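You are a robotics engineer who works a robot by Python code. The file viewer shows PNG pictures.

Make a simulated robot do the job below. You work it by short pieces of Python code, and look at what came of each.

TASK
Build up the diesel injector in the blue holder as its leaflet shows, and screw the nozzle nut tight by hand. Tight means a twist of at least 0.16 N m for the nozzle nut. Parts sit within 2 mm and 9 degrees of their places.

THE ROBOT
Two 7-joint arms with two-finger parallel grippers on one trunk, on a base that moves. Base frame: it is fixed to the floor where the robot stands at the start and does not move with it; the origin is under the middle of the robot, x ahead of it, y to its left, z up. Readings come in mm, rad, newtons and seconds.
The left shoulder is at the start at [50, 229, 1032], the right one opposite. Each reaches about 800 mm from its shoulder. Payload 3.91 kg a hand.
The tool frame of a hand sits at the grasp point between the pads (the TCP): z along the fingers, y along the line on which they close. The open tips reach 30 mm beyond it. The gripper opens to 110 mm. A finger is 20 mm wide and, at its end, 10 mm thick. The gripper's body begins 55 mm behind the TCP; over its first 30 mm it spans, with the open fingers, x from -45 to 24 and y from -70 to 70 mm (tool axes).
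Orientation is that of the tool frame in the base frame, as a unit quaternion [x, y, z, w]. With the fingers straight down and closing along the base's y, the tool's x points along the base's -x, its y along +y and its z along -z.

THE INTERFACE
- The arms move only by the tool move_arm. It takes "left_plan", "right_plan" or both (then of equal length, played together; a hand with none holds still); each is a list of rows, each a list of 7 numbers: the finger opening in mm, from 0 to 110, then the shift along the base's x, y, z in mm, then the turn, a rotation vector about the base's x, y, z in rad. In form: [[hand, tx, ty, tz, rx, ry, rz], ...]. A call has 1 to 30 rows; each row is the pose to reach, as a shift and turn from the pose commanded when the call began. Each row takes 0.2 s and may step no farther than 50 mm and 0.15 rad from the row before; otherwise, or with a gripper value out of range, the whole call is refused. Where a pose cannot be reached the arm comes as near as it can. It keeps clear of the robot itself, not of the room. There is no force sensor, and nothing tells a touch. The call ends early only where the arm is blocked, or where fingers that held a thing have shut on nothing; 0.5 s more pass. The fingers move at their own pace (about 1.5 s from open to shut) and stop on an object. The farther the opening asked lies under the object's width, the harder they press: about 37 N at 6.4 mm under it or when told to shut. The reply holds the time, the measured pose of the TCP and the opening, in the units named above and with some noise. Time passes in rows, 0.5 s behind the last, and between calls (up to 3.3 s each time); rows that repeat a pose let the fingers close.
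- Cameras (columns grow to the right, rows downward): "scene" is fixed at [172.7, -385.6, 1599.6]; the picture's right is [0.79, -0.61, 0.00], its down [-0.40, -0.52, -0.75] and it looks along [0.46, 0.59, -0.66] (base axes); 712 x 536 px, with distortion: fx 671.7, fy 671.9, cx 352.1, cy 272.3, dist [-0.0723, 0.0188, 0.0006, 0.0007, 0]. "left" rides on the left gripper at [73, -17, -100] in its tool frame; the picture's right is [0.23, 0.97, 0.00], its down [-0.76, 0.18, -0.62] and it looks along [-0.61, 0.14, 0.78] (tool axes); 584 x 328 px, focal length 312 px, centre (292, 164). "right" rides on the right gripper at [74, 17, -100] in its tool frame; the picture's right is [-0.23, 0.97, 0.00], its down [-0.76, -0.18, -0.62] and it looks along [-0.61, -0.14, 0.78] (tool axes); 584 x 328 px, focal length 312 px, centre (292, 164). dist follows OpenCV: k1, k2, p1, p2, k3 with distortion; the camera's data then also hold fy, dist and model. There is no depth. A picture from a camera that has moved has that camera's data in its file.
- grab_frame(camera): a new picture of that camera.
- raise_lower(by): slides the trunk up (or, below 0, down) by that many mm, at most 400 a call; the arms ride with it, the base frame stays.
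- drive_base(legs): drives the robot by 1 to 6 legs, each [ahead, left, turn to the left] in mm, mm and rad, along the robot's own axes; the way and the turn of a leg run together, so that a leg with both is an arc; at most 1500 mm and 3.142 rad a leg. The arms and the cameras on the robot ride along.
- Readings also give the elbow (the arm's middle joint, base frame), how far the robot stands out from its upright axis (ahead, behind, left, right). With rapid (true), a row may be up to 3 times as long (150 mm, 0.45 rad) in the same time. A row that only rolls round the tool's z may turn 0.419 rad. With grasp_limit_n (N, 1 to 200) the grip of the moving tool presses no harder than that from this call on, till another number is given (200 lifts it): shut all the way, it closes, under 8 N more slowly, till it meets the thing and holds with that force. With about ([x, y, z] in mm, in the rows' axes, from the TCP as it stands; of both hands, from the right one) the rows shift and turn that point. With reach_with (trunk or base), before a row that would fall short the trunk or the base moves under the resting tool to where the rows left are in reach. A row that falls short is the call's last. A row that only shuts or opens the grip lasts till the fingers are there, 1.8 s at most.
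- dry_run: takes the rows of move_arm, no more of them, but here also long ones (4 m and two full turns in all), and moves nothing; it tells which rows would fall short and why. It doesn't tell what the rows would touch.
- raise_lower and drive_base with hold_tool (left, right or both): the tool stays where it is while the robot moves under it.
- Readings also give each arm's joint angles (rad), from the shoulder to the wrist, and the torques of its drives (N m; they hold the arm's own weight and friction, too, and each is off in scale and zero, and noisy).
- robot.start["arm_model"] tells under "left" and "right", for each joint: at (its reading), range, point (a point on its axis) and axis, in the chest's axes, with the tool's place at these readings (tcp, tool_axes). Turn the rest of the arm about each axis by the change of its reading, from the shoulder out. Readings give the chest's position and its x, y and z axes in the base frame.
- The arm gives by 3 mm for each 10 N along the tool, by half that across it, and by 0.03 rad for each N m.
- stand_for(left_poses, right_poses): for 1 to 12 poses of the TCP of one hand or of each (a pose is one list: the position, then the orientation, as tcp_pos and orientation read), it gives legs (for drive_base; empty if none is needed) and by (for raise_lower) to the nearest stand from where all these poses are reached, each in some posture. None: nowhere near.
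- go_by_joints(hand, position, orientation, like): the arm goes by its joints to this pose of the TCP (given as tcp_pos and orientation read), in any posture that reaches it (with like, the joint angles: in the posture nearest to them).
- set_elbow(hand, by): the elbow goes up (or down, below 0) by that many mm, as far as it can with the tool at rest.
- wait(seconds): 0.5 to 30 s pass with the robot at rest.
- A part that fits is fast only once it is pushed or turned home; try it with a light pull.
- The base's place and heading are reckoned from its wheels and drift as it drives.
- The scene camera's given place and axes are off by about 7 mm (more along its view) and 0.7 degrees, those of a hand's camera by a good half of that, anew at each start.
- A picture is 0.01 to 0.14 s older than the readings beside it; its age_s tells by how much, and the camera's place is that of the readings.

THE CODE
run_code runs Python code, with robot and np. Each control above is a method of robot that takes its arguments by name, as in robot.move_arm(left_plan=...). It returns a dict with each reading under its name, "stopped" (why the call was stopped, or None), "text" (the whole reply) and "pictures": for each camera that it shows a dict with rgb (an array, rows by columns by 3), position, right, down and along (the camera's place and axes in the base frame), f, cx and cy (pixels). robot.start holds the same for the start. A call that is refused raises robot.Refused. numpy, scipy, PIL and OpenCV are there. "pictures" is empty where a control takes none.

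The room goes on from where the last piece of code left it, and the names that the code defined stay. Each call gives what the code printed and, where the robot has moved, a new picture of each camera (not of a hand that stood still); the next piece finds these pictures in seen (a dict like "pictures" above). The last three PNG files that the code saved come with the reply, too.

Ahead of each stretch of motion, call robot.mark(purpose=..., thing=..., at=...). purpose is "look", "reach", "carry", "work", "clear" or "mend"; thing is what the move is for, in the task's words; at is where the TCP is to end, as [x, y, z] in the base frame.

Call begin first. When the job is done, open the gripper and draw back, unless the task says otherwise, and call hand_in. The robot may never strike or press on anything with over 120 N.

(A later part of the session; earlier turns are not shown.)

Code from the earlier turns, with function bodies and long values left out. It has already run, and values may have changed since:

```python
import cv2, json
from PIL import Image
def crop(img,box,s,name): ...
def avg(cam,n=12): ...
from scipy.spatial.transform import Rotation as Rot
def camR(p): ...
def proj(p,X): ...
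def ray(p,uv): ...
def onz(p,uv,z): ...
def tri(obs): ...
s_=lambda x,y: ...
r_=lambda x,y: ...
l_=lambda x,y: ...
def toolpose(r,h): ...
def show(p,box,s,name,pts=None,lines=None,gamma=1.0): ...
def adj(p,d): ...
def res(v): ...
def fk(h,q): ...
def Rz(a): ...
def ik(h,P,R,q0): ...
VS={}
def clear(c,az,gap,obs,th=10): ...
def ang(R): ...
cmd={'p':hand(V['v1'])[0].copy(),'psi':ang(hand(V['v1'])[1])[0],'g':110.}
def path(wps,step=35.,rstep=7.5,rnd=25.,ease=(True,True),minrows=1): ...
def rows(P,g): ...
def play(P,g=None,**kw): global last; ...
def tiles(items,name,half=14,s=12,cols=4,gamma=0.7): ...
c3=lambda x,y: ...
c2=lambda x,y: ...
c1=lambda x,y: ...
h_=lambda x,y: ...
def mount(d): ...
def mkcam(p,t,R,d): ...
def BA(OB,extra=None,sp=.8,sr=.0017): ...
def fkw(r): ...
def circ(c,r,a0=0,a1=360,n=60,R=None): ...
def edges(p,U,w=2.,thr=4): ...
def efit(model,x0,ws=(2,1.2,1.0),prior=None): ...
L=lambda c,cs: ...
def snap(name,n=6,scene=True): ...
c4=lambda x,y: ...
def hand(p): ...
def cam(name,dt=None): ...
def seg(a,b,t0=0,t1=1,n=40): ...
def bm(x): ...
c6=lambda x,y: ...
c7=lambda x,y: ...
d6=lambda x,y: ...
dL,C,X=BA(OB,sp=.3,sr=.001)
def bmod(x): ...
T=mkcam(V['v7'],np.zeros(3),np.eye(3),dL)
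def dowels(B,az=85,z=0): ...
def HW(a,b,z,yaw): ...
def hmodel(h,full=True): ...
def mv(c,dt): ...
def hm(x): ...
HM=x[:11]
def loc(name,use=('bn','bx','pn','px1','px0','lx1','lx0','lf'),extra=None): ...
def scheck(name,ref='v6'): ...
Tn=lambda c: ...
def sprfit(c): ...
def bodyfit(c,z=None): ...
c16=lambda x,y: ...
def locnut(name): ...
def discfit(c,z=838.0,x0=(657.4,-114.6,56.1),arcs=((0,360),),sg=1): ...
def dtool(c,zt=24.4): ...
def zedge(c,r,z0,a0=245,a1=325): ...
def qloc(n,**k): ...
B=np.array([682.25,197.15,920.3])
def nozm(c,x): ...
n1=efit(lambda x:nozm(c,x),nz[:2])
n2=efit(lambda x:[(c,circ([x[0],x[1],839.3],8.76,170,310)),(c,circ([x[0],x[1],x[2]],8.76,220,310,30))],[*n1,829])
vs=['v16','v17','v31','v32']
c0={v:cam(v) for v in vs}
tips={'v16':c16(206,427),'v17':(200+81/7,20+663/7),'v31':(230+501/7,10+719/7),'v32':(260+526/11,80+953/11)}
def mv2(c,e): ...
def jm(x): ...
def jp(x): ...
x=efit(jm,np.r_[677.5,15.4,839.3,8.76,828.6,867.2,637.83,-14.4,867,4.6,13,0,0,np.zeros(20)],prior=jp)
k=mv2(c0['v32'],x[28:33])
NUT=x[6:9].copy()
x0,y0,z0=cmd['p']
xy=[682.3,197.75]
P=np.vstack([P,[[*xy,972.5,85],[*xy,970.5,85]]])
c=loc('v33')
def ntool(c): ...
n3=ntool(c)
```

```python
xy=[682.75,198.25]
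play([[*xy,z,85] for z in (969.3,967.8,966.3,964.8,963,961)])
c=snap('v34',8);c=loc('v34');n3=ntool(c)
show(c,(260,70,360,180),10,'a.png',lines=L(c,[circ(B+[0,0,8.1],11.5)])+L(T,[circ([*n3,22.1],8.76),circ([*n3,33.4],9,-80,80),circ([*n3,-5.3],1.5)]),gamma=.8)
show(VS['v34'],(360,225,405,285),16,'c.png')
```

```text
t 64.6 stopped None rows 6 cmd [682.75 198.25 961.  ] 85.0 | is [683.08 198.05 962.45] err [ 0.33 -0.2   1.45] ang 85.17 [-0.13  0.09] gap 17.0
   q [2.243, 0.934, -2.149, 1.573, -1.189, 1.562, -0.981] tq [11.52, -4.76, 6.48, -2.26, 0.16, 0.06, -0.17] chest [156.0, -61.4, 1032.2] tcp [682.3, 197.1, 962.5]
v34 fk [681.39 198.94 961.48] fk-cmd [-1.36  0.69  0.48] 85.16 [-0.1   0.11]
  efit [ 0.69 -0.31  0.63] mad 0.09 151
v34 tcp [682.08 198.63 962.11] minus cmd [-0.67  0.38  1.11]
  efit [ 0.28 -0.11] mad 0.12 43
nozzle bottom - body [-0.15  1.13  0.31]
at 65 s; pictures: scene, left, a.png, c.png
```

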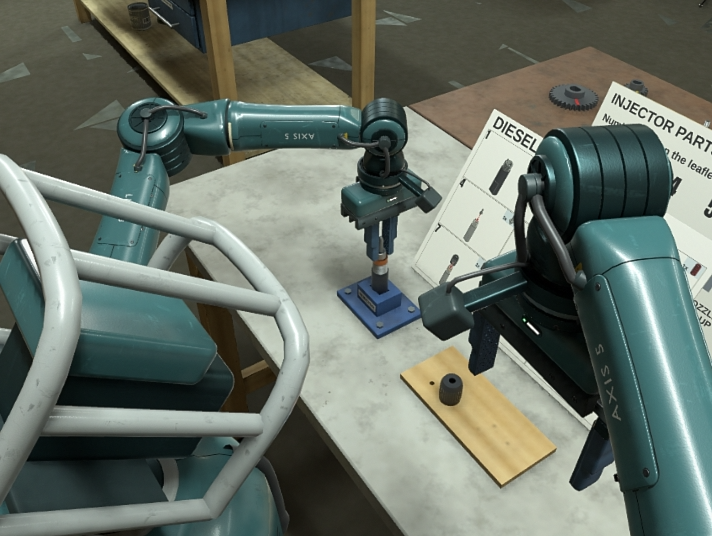

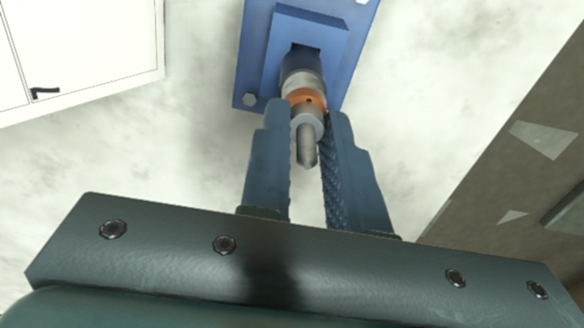

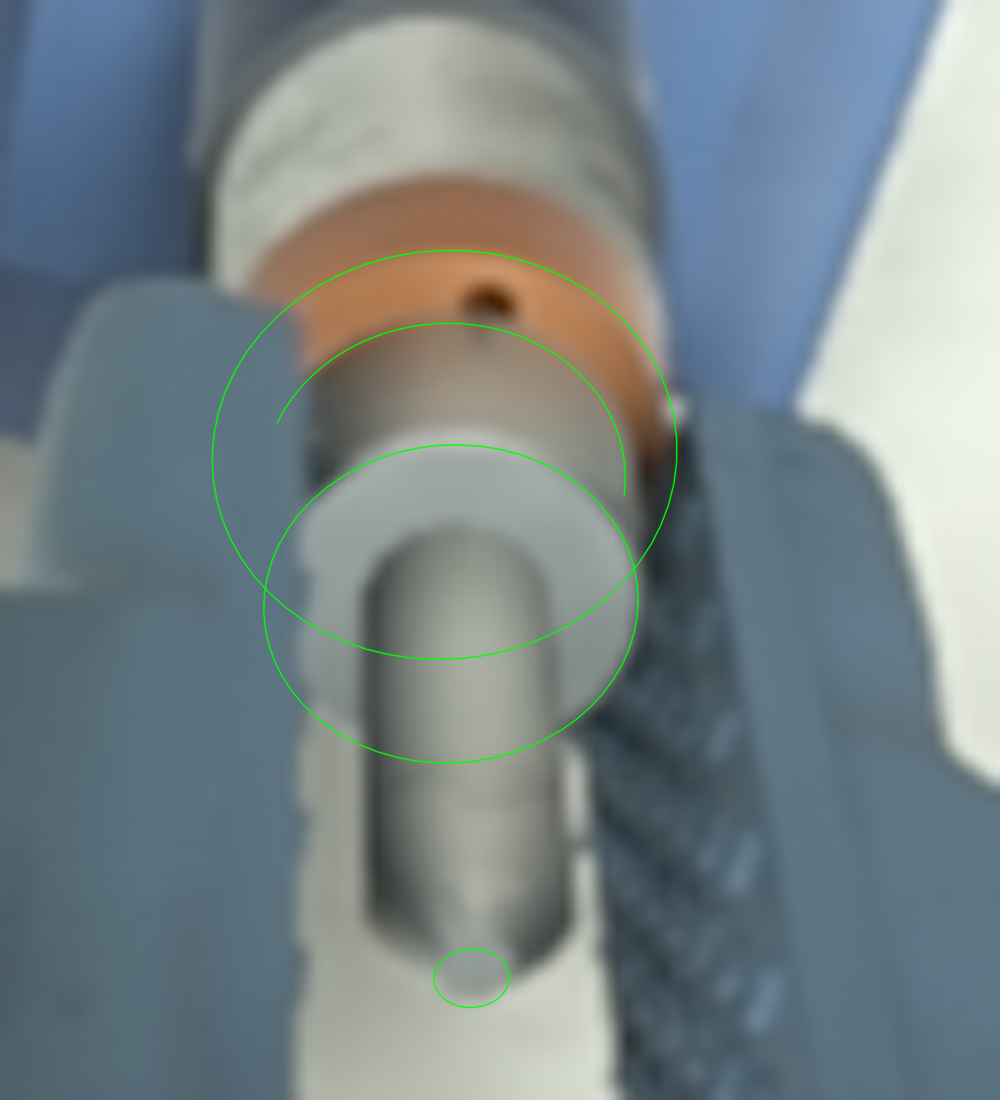

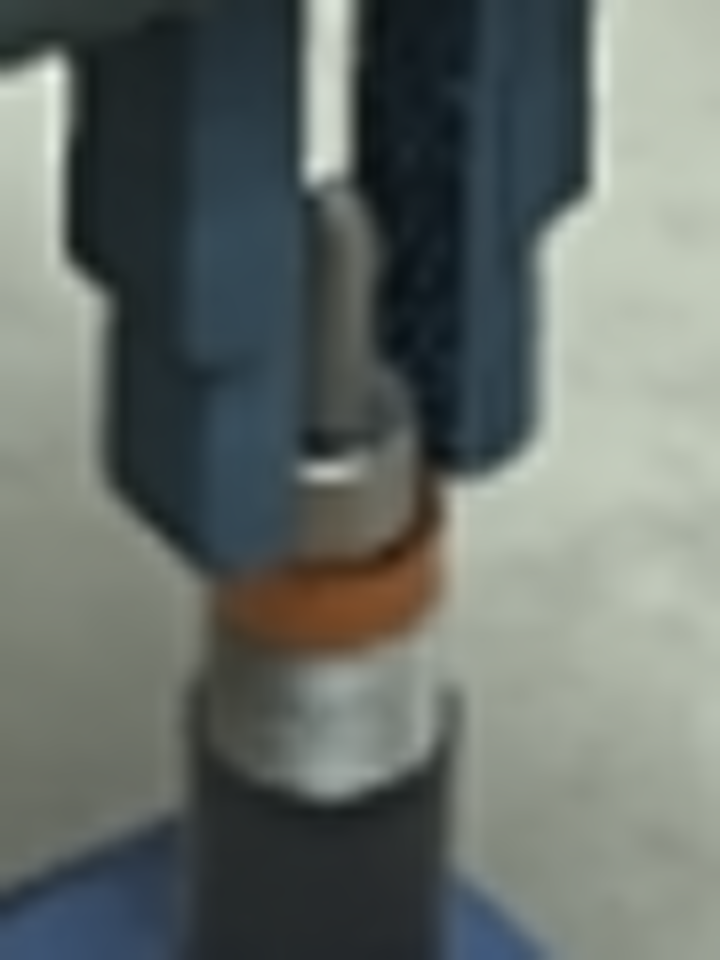

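```python
robot.mark(purpose="work",thing="nozzle (part 6)",at=[682.3,197.9,961.5])
xy=[682.75,197.95]
play([[*xy,z,85] for z in (960,959)])
c=snap('v35',8);c=loc('v35');print('nozzle bottom - disc',c['t']+c['R']@[.85,-.1,33.4]-B-[0,0,8.1])
n3=[.85,-.1]
show(c,(260,70,360,180),10,'a.png',lines=L(c,[circ(B+[0,0,8.1],11.5)])+L(T,[circ([*n3,22.1],8.76),circ([*n3,33.4],9,-80,80),circ([*n3,-5.3],1.5)]),gamma=.8)
# roll range at the holder and at the nut
for ps in (-20,-30,300,310,320):
    print(ps,robot.dry_run(left_plan=rows(np.array([[*xy,1010,p] for p in np.linspace(85,ps,6)]),40))['text'])
```

```text
t 65.3 stopped None rows 2 cmd [682.75 197.95 959.  ] 85.0 | is [683.17 197.79 962.48] err [ 0.42 -0.16  3.48] ang 85.15 [-0.1   0.05] gap 17.0
   q [2.241, 0.932, -2.147, 1.571, -1.19, 1.56, -0.981] tq [9.59, -3.54, 5.71, -1.13, 0.12, -0.19, -0.11] chest [155.8, -61.4, 1032.2] tcp [682.4, 196.8, 962.5]
v35 fk [682.3  198.23 961.57] fk-cmd [-0.45  0.28  2.57] 85.13 [-0.14 -0.03]
  efit [-0.39  0.31  0.55] mad 0.10 151
v35 tcp [681.9  198.54 962.12] minus cmd [-0.85  0.59  3.12]
nozzle bottom - disc [-0.32  0.46  0.32]
-20 every row is in reach
-30 every row is in reach
300 every row is in reach
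310 every row is in reach
320 every row is in reach
at 65 s; pictures: scene, a.png
```

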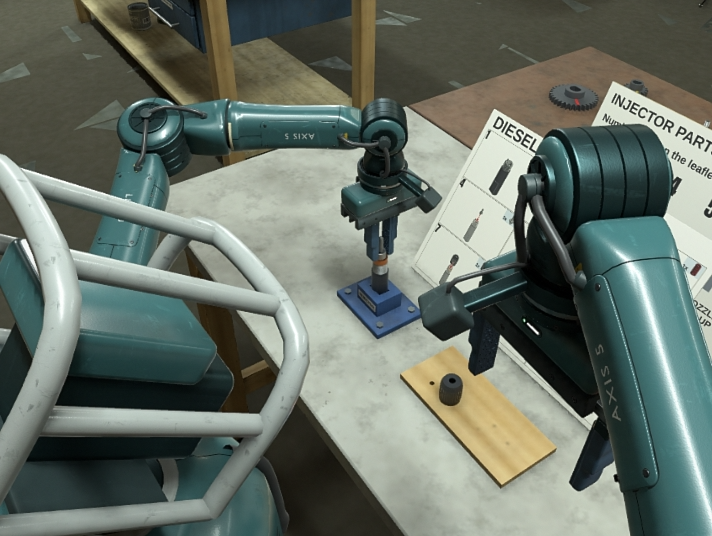

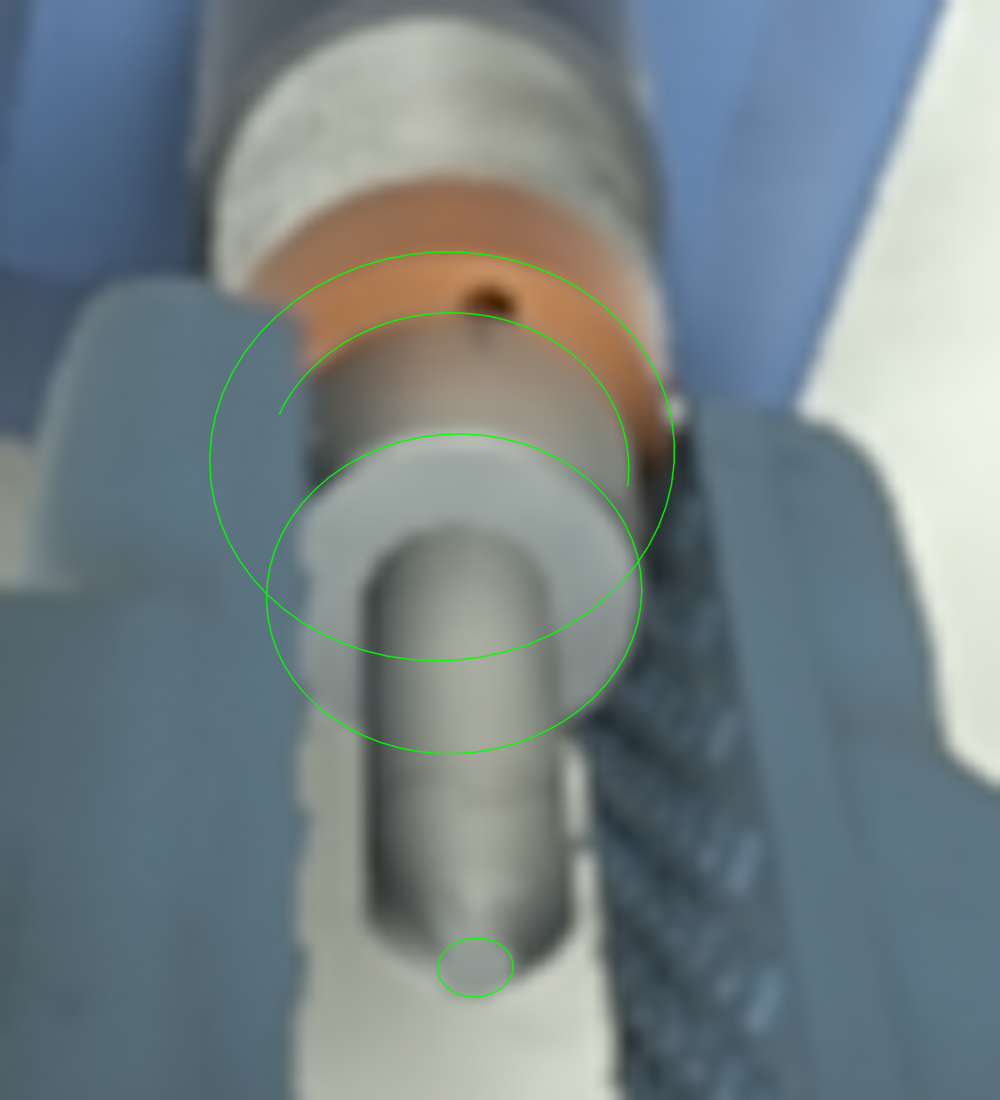

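```python
robot.mark(purpose="clear",thing="nozzle (part 6)",at=[*xy,1015])
sv=dict(cmd);cmd['p']=np.array([*xy,961.]);P=path([[*xy,1015,85]],step=20);cmd.update(sv)
P=np.vstack([[[*xy,961,85]],P])
play(P,[28]+[44]*(len(P)-1))
c=snap('v36',8);c=loc('v36',use=('bx','pn','px1','px0','lx1','lx0','lf'));scheck('v36','v30');c36=c
n4=efit(lambda x:[(c,circ([x[0],x[1],939.9],8.76,150,400))],B[:2])
show(c,(255,35,355,135),10,'a.png',lines=L(c,[circ(B+[0,0,8.1],11.5),circ([*n4,939.9],8.76),circ([*n4,967.3],1.5)]),gamma=.8)
show(VS['v36'],(360,225,405,285),16,'c.png')
# the finished injector on the leaflet, rectified from the hand picture
p0,p1,p2=X['leaf_c'],X['leaf_x1'],X['leaf_x2']; ey=Rz(np.radians(-4.8))@[0,-1,0]; eu=p2-p1; eu-=ey*(eu@ey); eu/=np.linalg.norm(eu)
gu,gv=np.meshgrid(np.arange(-110,-30,.1),np.arange(95,-5,-.1)); G=p1+gu[...,None]*ey+gv[...,None]*eu
k=cam('v31');U=proj(k,G.reshape(-1,3)).reshape(*gu.shape,2).astype(np.float32)-.5
Image.fromarray(np.clip(cv2.remap(k['rgb'],U[...,0],U[...,1],cv2.INTER_CUBIC),0,255).astype(np.uint8)).save('b.png')
```

```text
t 67.0 stopped None rows 6 cmd [ 682.75  197.95 1015.  ] 85.0 | is [ 683.84  199.01 1015.39] err [1.09 1.06 0.39] ang 85.15 [-0.09  0.07] gap 44.1
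   q [2.3, 0.892, -2.091, 1.482, -1.145, 1.686, -1.009] tq [12.21, -4.15, 6.38, -2.41, 0.09, 0.13, -0.12] chest [156.1, -61.4, 1032.2] tcp [682.2, 197.4, 1016.4]
v36 fk [ 682.56  198.26 1016.51] fk-cmd [-0.19  0.31  1.51] 85.05 [-0.08 -0.03]
  efit [0.18 0.46 0.46] mad 0.10 120
v36 tcp [ 682.74  198.72 1016.97] minus cmd [-0.01  0.77  1.97]
{'pin': (0, 0, 1.0), 'noz': (0, 10, 0.47), 'nut': (0, 0, 1.0), 'spring': (0, 0, 1.0), 'disc': (0, 0, 0.99), 'body': (0, 0, 0.99)}
  efit [682.3  198.01] mad 0.19 60
at 67 s; pictures: scene, left, a.png, c.png, b.png
```

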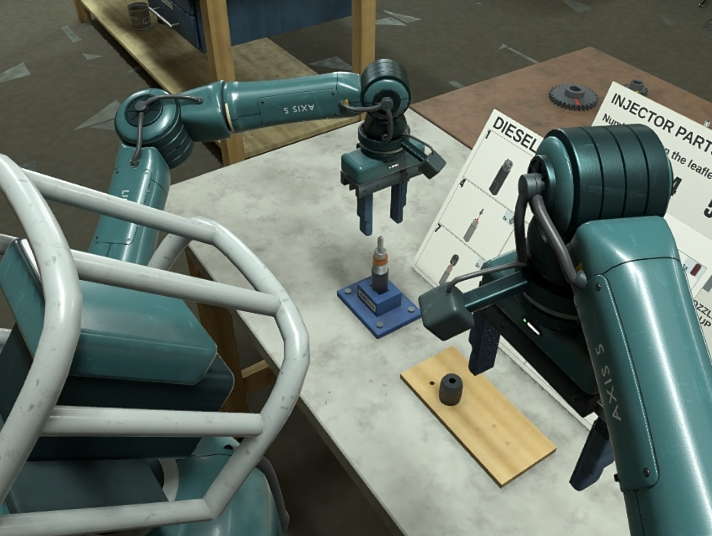

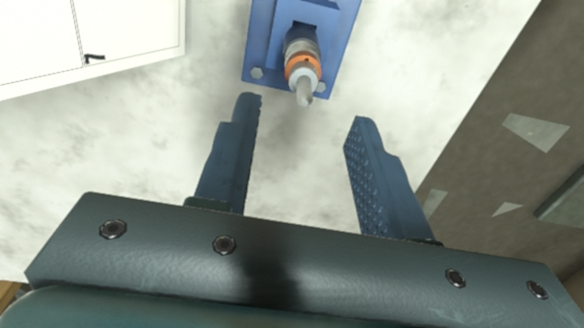

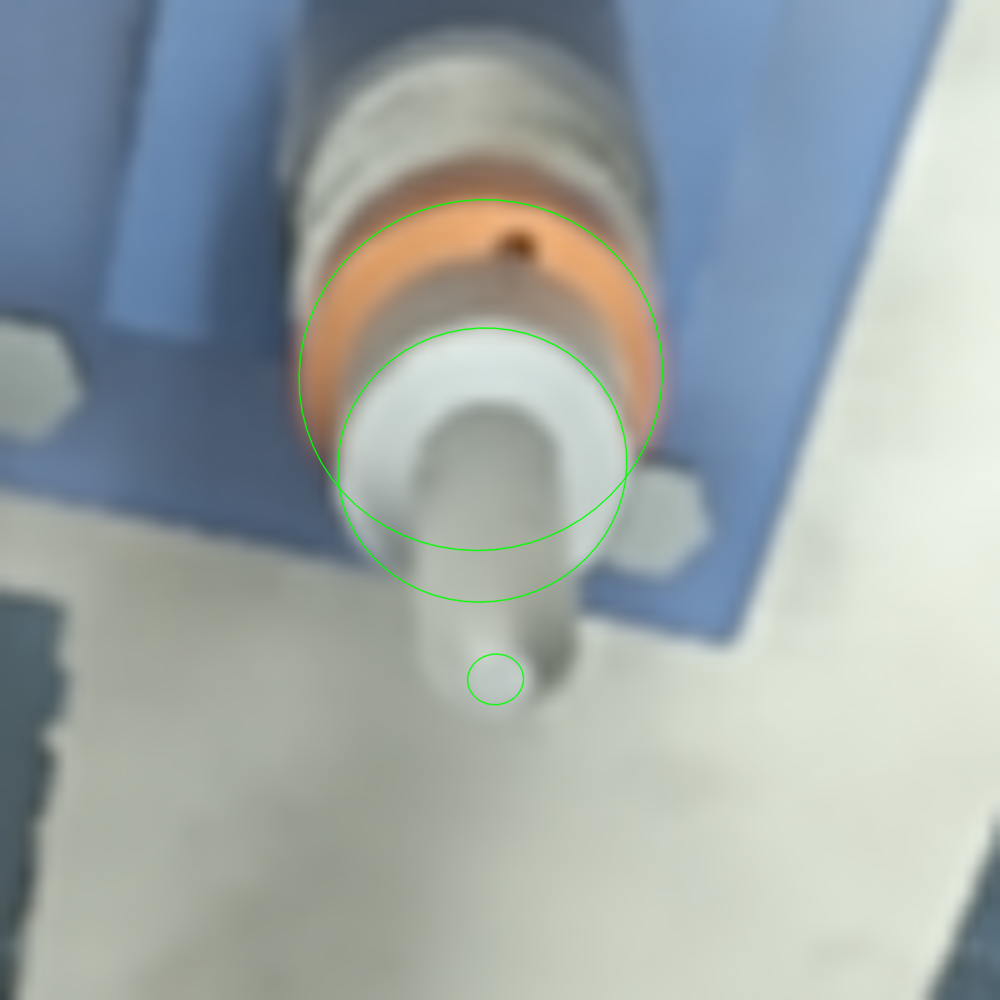

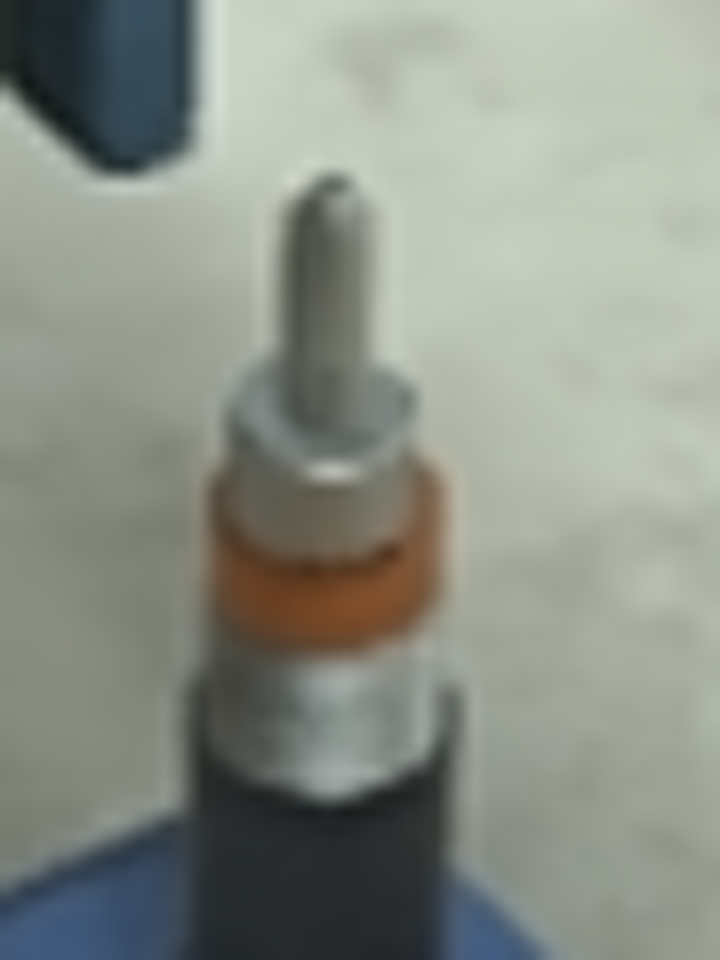

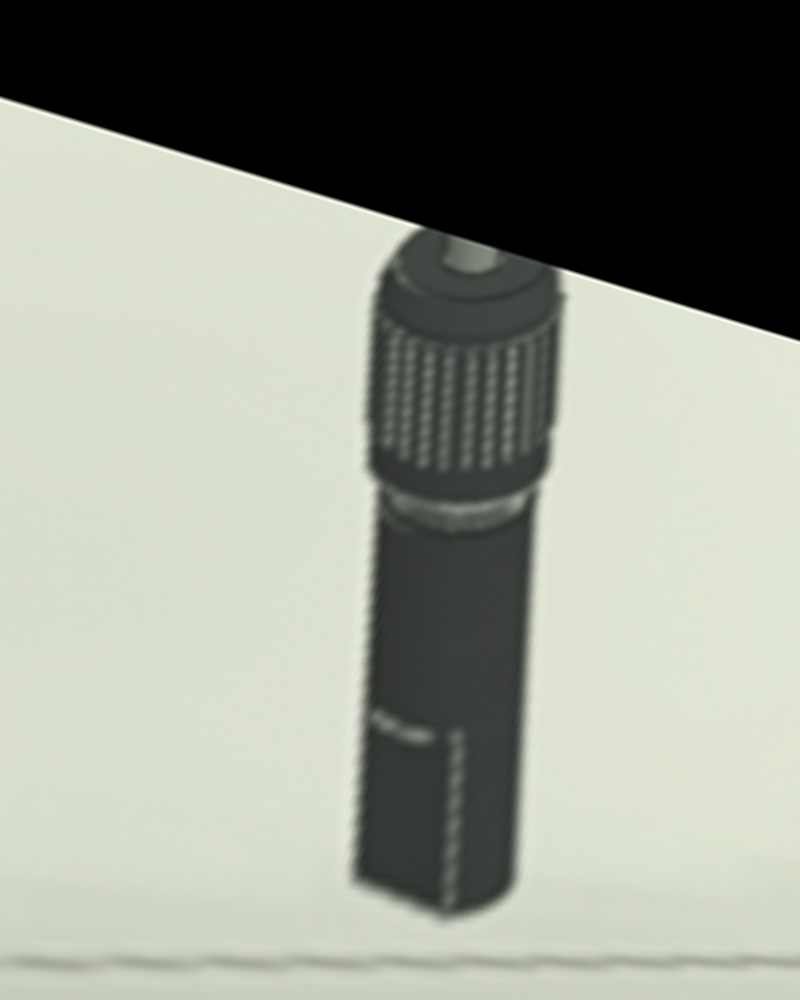

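```python
robot.mark(purpose="reach",thing="nozzle nut (part 7)",at=[638.1,-14.6,868])
P=path([[638.1,-14.6,978,175],[638.1,-14.6,908,195]],step=36,rstep=8.3,rnd=40)
print(robot.dry_run(left_plan=rows(P,44))['text'])
play(P,44)
c=snap('v37')
def nutm(c,x,z=867.4): return [(c,circ([x[0],x[1],z],4.62,n=30)),(c,circ([x[0],x[1],z],12.97))]
u=efit(lambda x:nutm(c,x),NUT[:2],ws=(3,1.5,1))
show(c,(240,50,380,170),8,'a.png',lines=L(c,[P for _,P in nutm(c,u)]+[circ([*u,829.6],15.4)]),gamma=.7)
```

```text
every row is in reach
t 70.7 stopped None rows 16 cmd [638.1 -14.6 908. ] 195.0 | is [639.48 -14.53 906.28] err [ 1.38  0.07 -1.72] ang -164.94 [0.09 0.38] gap 44.1
   q [2.201, 0.408, -2.225, 1.658, -0.988, 1.215, 1.361] tq [13.38, -0.27, 5.31, -2.58, -0.02, -0.01, -0.16] chest [156.8, -60.0, 1031.4] tcp [637.7, -15.9, 908.0]
v37 fk [639.13 -14.84 908.39] fk-cmd [ 1.03 -0.24  0.39] -164.91 [0.11 0.29]
  efit [638.03 -14.07] mad 0.21 89
at 71 s; pictures: scene, left, a.png
```

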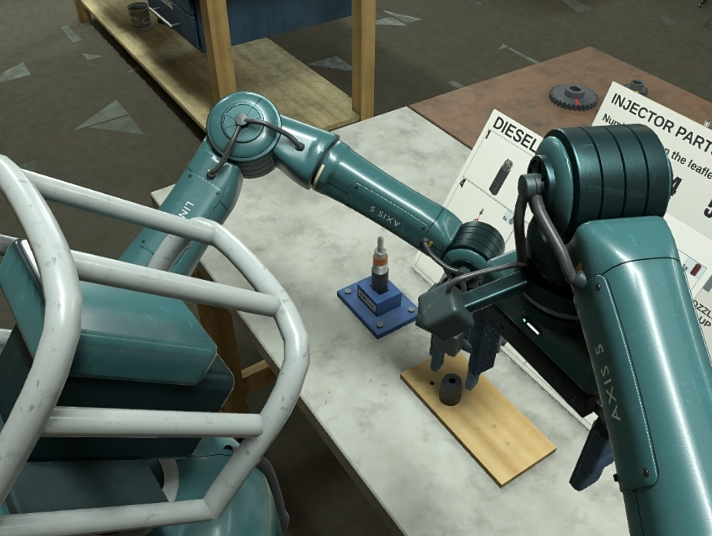

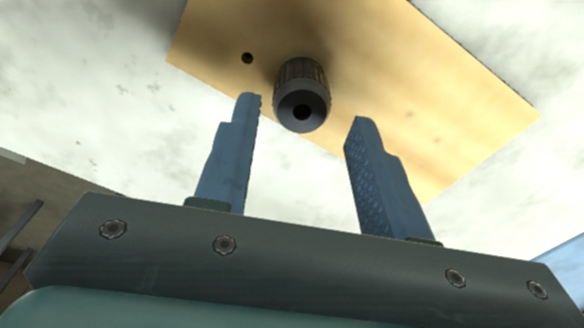

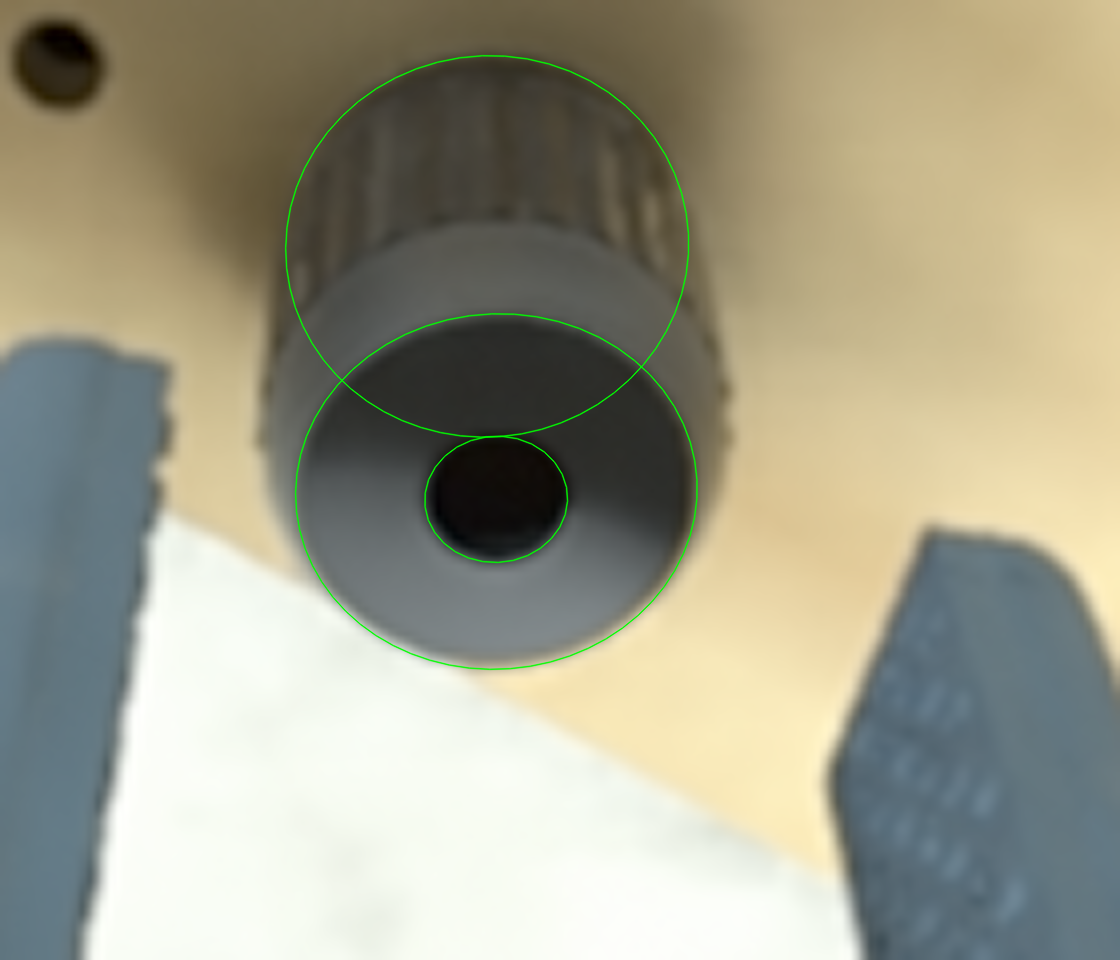

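```python
P=path([[637.9,-14.3,867,195]],step=13)
play(P,40)
c=snap('v38')
def nuttool(c,zt):
    T_=Tn(c);x=efit(lambda x:[(T_,circ([x[0],x[1],zt],4.62,n=30)),(T_,circ([x[0],x[1],zt],12.97,-50,230))],[0,0],ws=(3,1.5,1));return x
zt=c['t'][2]-867.4;u=nuttool(c,zt);print(zt)
show(c,(240,80,380,210),7,'a.png',lines=L(T,[circ([*u,zt],4.62),circ([*u,zt],12.97),circ([*u,zt+37.8],15.4,-90,90)]),gamma=.7)
```

```text
t 72.2 stopped None rows 6 cmd [637.9 -14.3 867. ] 195.0 | is [639.51 -13.65 867.64] err [1.61 0.65 0.64] ang -164.93 [0.15 0.37] gap 40.2
   q [2.098, 0.428, -2.204, 1.682, -1.096, 1.171, 1.414] tq [13.53, 0.35, 5.16, -2.43, 0.04, -0.04, -0.13] chest [156.9, -60.0, 1031.8] tcp [638.0, -14.2, 866.9]
v38 fk [638.68 -13.87 868.04] fk-cmd [0.78 0.43 1.04] -164.91 [0.04 0.29]
  efit [-0.84  0.28] mad 0.25 67
0.639875747989322
at 72 s; pictures: scene, left, a.png
```

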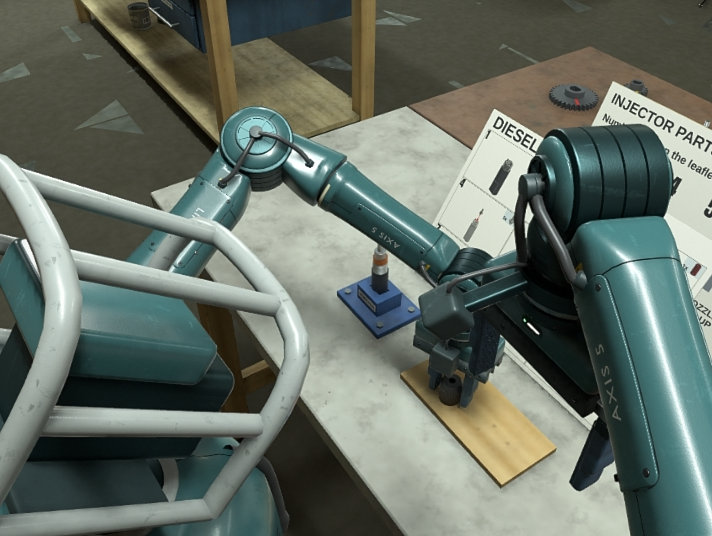

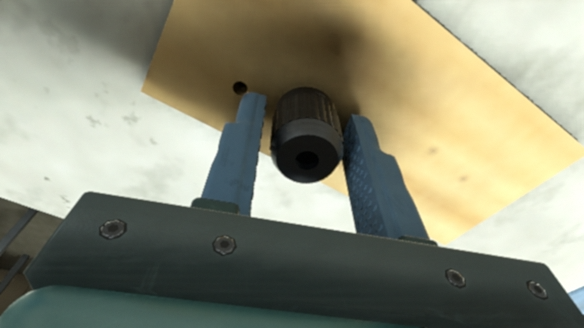

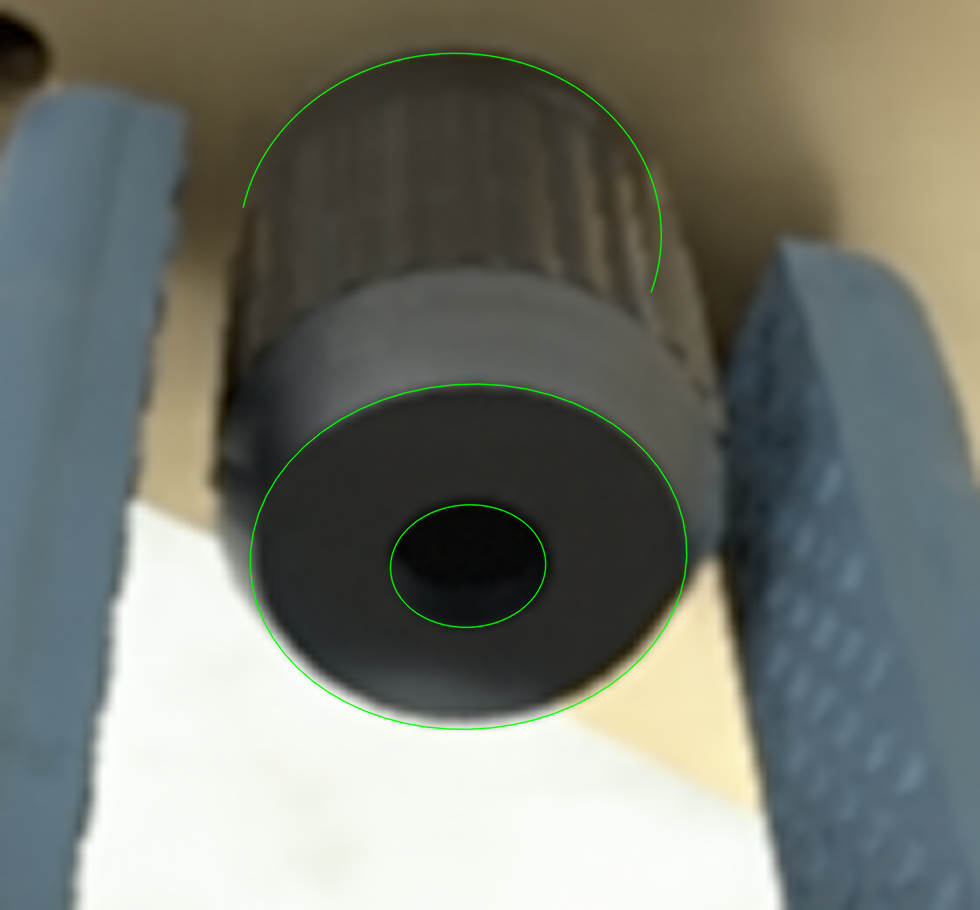

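```python
play([[637.35,-14.7,867,195]]*2,[38,0],grasp_limit_n=20)
c=snap('v39')
zt=c['t'][2]-867.4;u=nuttool(c,zt);print(zt)
ub=efit(lambda x:[(Tn(c),circ([x[0],x[1],zt+37.8],15.4,-60,40))],u)
show(c,(240,80,380,210),7,'a.png',lines=L(T,[circ([*u,zt],4.62),circ([*u,zt],12.97),circ([*u,zt+37.8],15.4,-90,90)]),gamma=.7)
x0,y0,z0=cmd['p'];xy=[682.25,197.3]
P=path([[x0,y0,965,205],[670,140,1035,280],[*xy,1038,300],[*xy,1012,303]],step=36,rstep=8.3,rnd=30)
print(P.round(1));print(robot.dry_run(left_plan=rows(P,0))['text'])
```

```text
t 73.1 stopped None rows 2 cmd [637.35 -14.7  867.  ] 195.0 | is [638.33 -14.5  867.51] err [0.98 0.2  0.51] ang -164.93 [-0.06  0.07] gap 30.1
   q [2.1, 0.429, -2.206, 1.689, -1.1, 1.164, 1.421] tq [13.55, -0.4, 5.92, -2.5, 0.14, 0.07, -0.14] chest [156.9, -60.0, 1031.8] tcp [637.6, -15.4, 866.7]
v39 fk [637.9  -14.12 867.48] fk-cmd [0.55 0.58 0.48] -164.83 [-0.08  0.06]
  efit [ 0.84 -0.35] mad 0.27 63
-0.15981550662536392
  efit [ 0.56 -0.09] mad 0.10 60
[[ 637.4  -14.7  877.4  196.1]
 [ 637.4  -14.7  900.1  198.4]
 [ 637.4  -14.7  934.8  201.9]
 [ 639.3   -5.7  963.7  208.8]
 [ 642.5    9.8  975.9  216.8]
 [ 646.    26.3  983.5  224.9]
 [ 649.5   42.8  991.   232.9]
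 [ 653.    59.4  998.5  240.9]
 [ 656.5   75.9 1006.   248.9]
 [ 660.    92.5 1013.5  257. ]
 [ 663.5  109.  1021.   265. ]
 [ 667.1  126.  1028.   273. ]
 [ 671.   144.8 1033.3  281. ]
 [ 675.5  165.9 1036.3  289. ]
 [ 680.3  188.1 1035.1  297.1]
 [ 682.2  197.3 1022.4  301.8]
 [ 682.2  197.3 1012.   303. ]]
every row is in reach
at 73 s; pictures: scene, left, a.png
```

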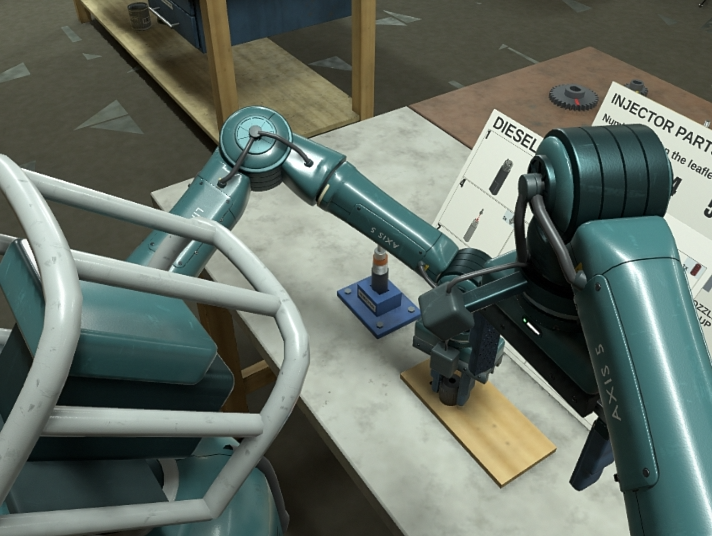

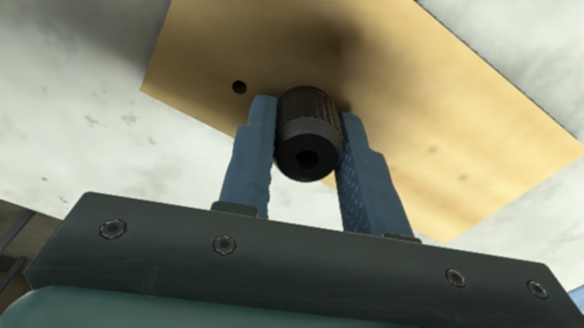

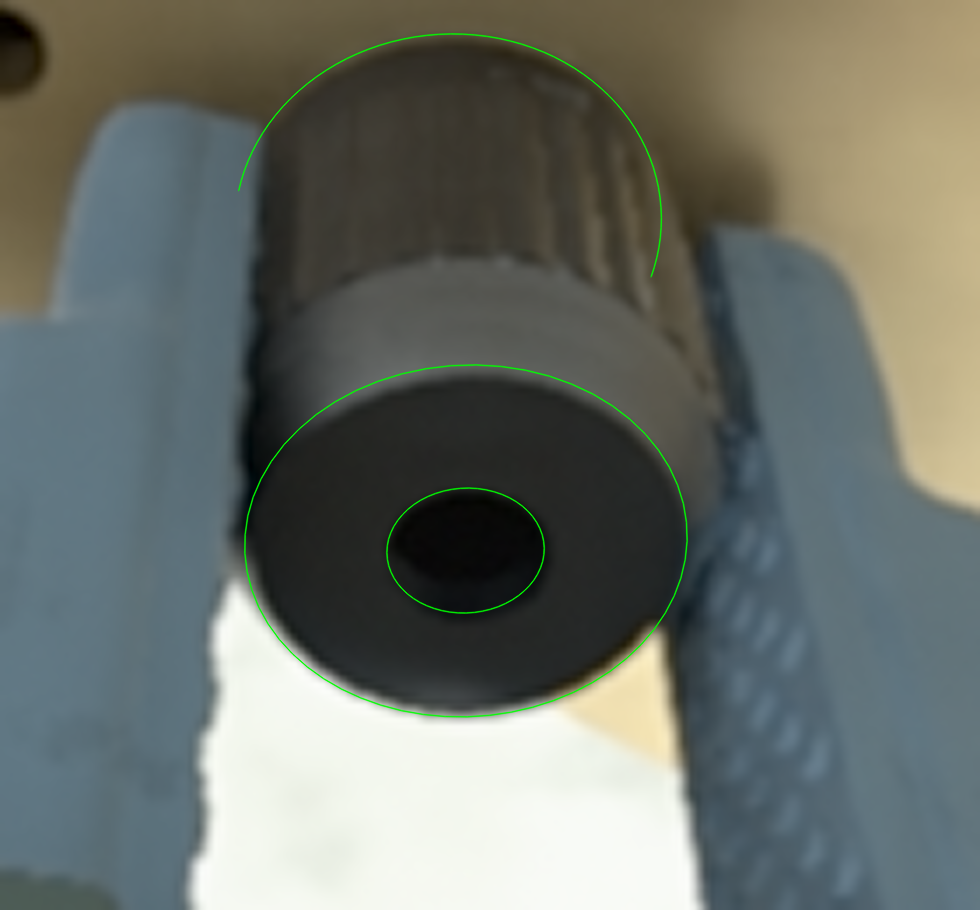

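```python
robot.mark(purpose="carry",thing="nozzle nut (part 7)",at=[*xy,955])
P=np.vstack([P,[[*xy,1009,303]]])
play(P)
c=snap('v40',8)
H=hmodel(HM)
stack=[circ(B+[0,0,8.1],11.5),circ([682.3,197.7,939.9],8.76),circ(B+[0,0,-18.6],12)]
show(c,(200,0,420,200),6,'a.png',lines=L(c,list(H.values())+stack),gamma=.7)
show(VS['v40'],(355,195,410,285),12,'c.png')
```

```text
t 77.0 stopped None rows 18 cmd [ 682.25  197.3  1009.  ] 303.0 | is [ 682.26  197.58 1009.13] err [0.01 0.28 0.13] ang -56.91 [-0.   -0.03] gap 30.1
   q [2.388, 0.855, -2.251, 1.497, -1.073, 1.602, 2.77] tq [12.22, -4.32, 6.1, -2.56, 0.12, 0.04, -0.17] chest [155.1, -59.5, 1032.4] tcp [683.5, 197.0, 1010.1]
v40 fk [ 682.2   197.29 1009.87] fk-cmd [-0.05 -0.01  0.87] -56.91 [-0.05 -0.07]
at 77 s; pictures: scene, left, a.png, c.png
```

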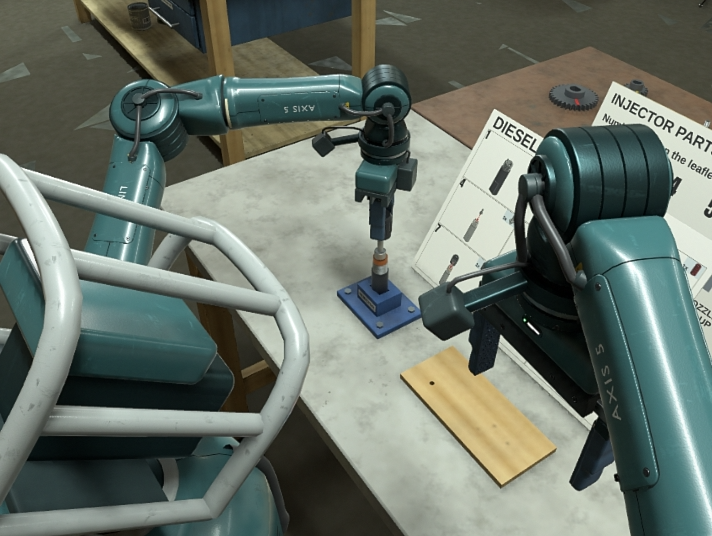

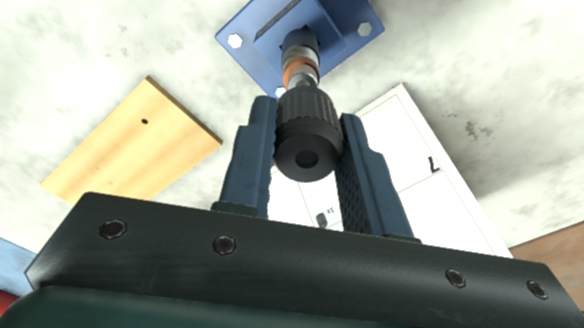

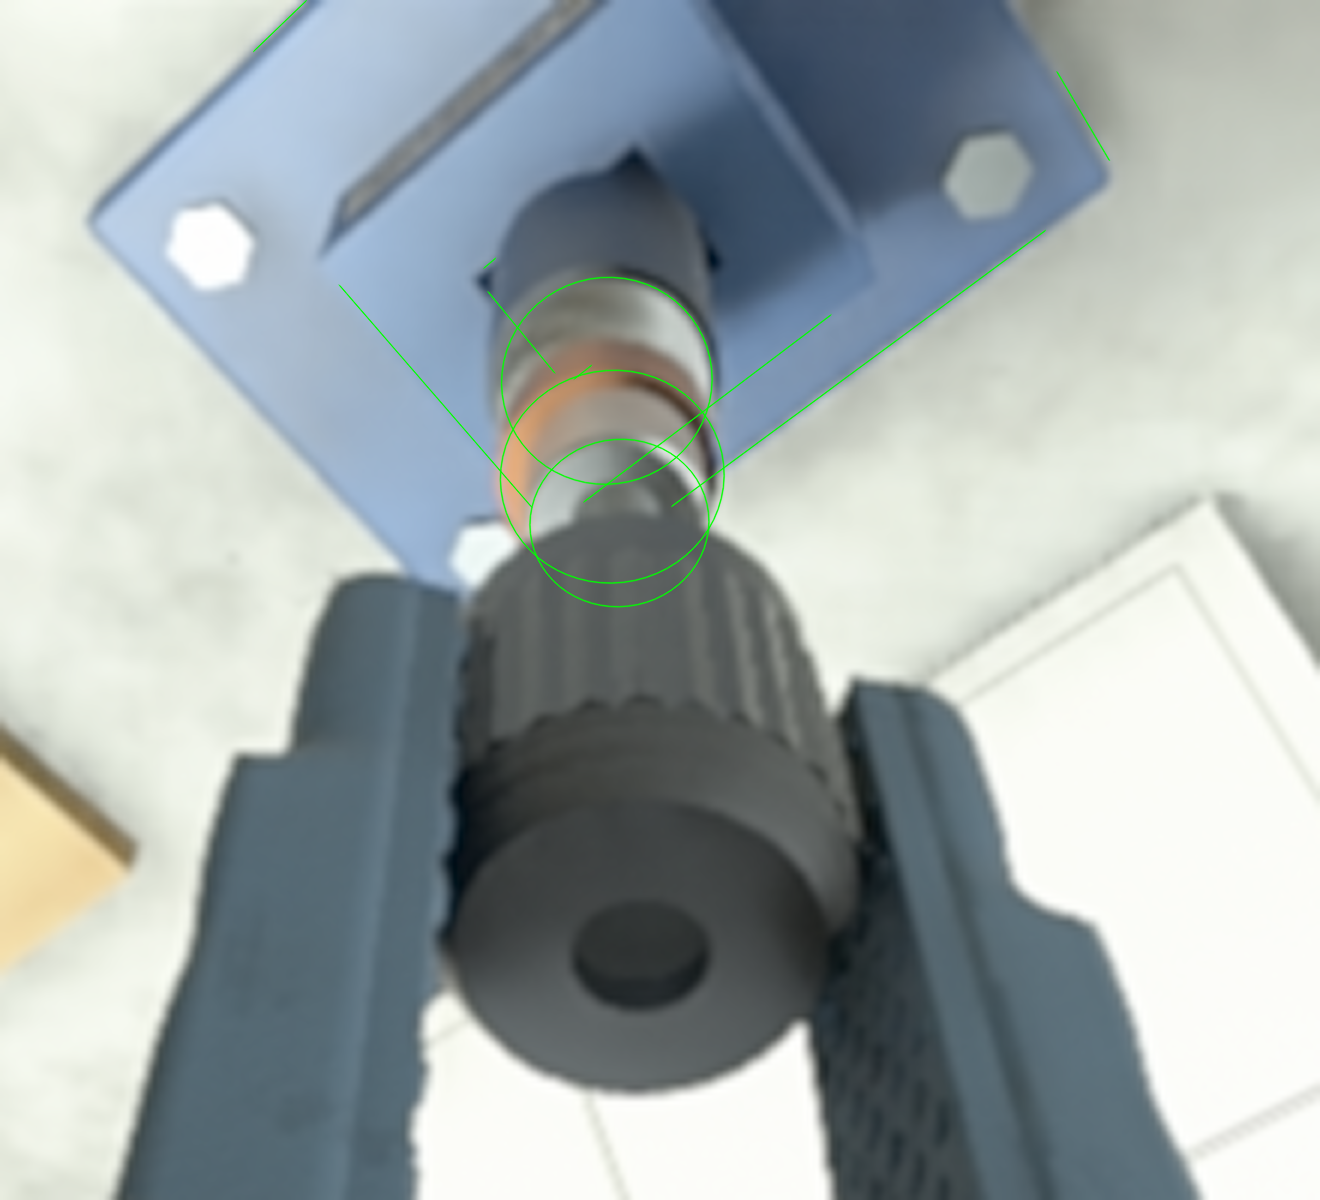

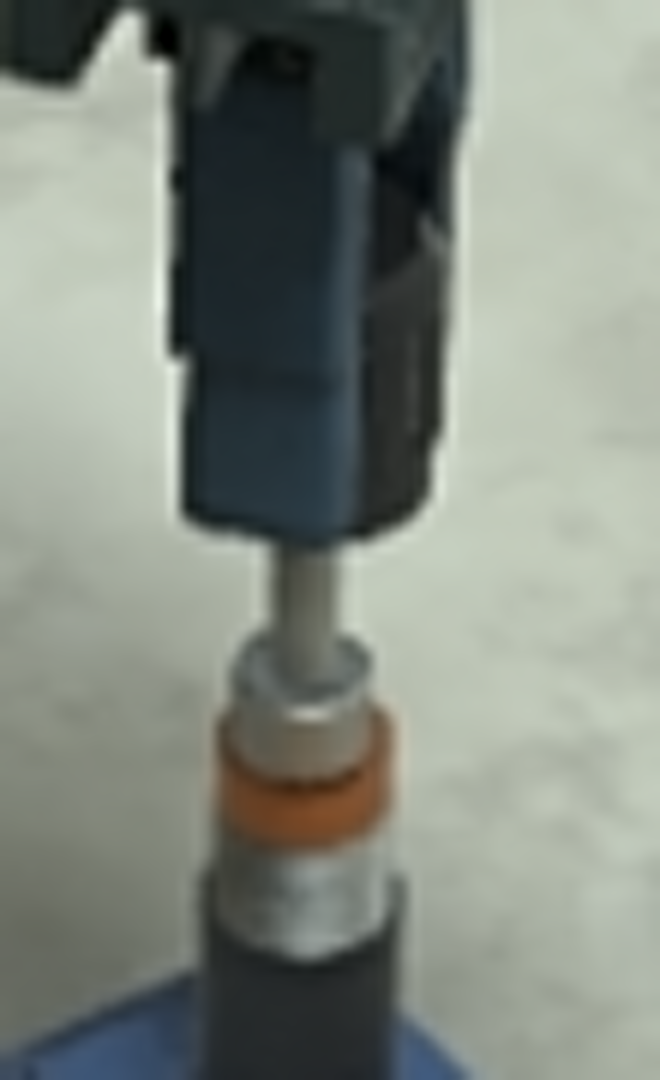

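```python
def stackfit(c,items=((11.5,920.3),(12,901.7)),w=65):
    az=ang(c['R'])[0]+197
    x=efit(lambda x:[(c,circ([x[0],x[1],z],r,az-w,az+w,40)) for r,z in items],B[:2]);return x
def nutfull(c,x0=(.3,0,0)):
    T_=Tn(c)
    return efit(lambda x:[(T_,circ(x,4.62,n=40)),(T_,circ(x,12.85,-50,50,25)),(T_,circ(x,12.85,140,220,25))],x0,ws=(2,1.2,1),prior=lambda x:[(x[2]-x0[2])*.5])
sx=stackfit(c);un=nutfull(c);print('nut bottom',c['t']+c['R']@(un+[0,0,37.8]))
xy=[682.3,197.1]
P=path([[*xy,976,303]],step=11)
play(P)
c=snap('v41',8);sx=stackfit(c,w=45);un=nutfull(c);print('nut bottom',c['t']+c['R']@(un+[0,0,37.8]))
show(c,(220,20,400,190),7,'a.png',lines=L(c,[H['lx1'],H['lx0'],H['lf'],H['bn'],circ([*sx,920.3],11.5,70,210),circ([*sx,901.7],12,70,210)]),gamma=.7)
```

```text
efit [682.1  197.08] mad 0.20 72
  efit [-0.01 -0.07  0.67] mad 0.19 85
nut bottom [682.21 197.22 970.96]
t 78.5 stopped None rows 6 cmd [682.3 197.1 976. ] 303.0 | is [682.2  197.08 974.89] err [-0.1  -0.02 -1.11] ang -57.03 [0.01 0.  ] gap 30.1
   q [2.309, 0.902, -2.208, 1.553, -1.14, 1.562, 2.806] tq [12.63, -4.11, 6.6, -2.15, 0.03, 0.06, -0.12] chest [156.2, -59.0, 1032.2] tcp [681.2, 196.0, 977.5]
v41 fk [681.54 197.67 977.11] fk-cmd [-0.76  0.57  1.11] -56.85 [-0.03 -0.01]
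  efit [682.34 197.47] mad 0.18 77
  efit [ 0.03 -0.01  0.57] mad 0.10 89
nut bottom [681.52 197.67 938.74]
at 79 s; pictures: scene, left, a.png
```

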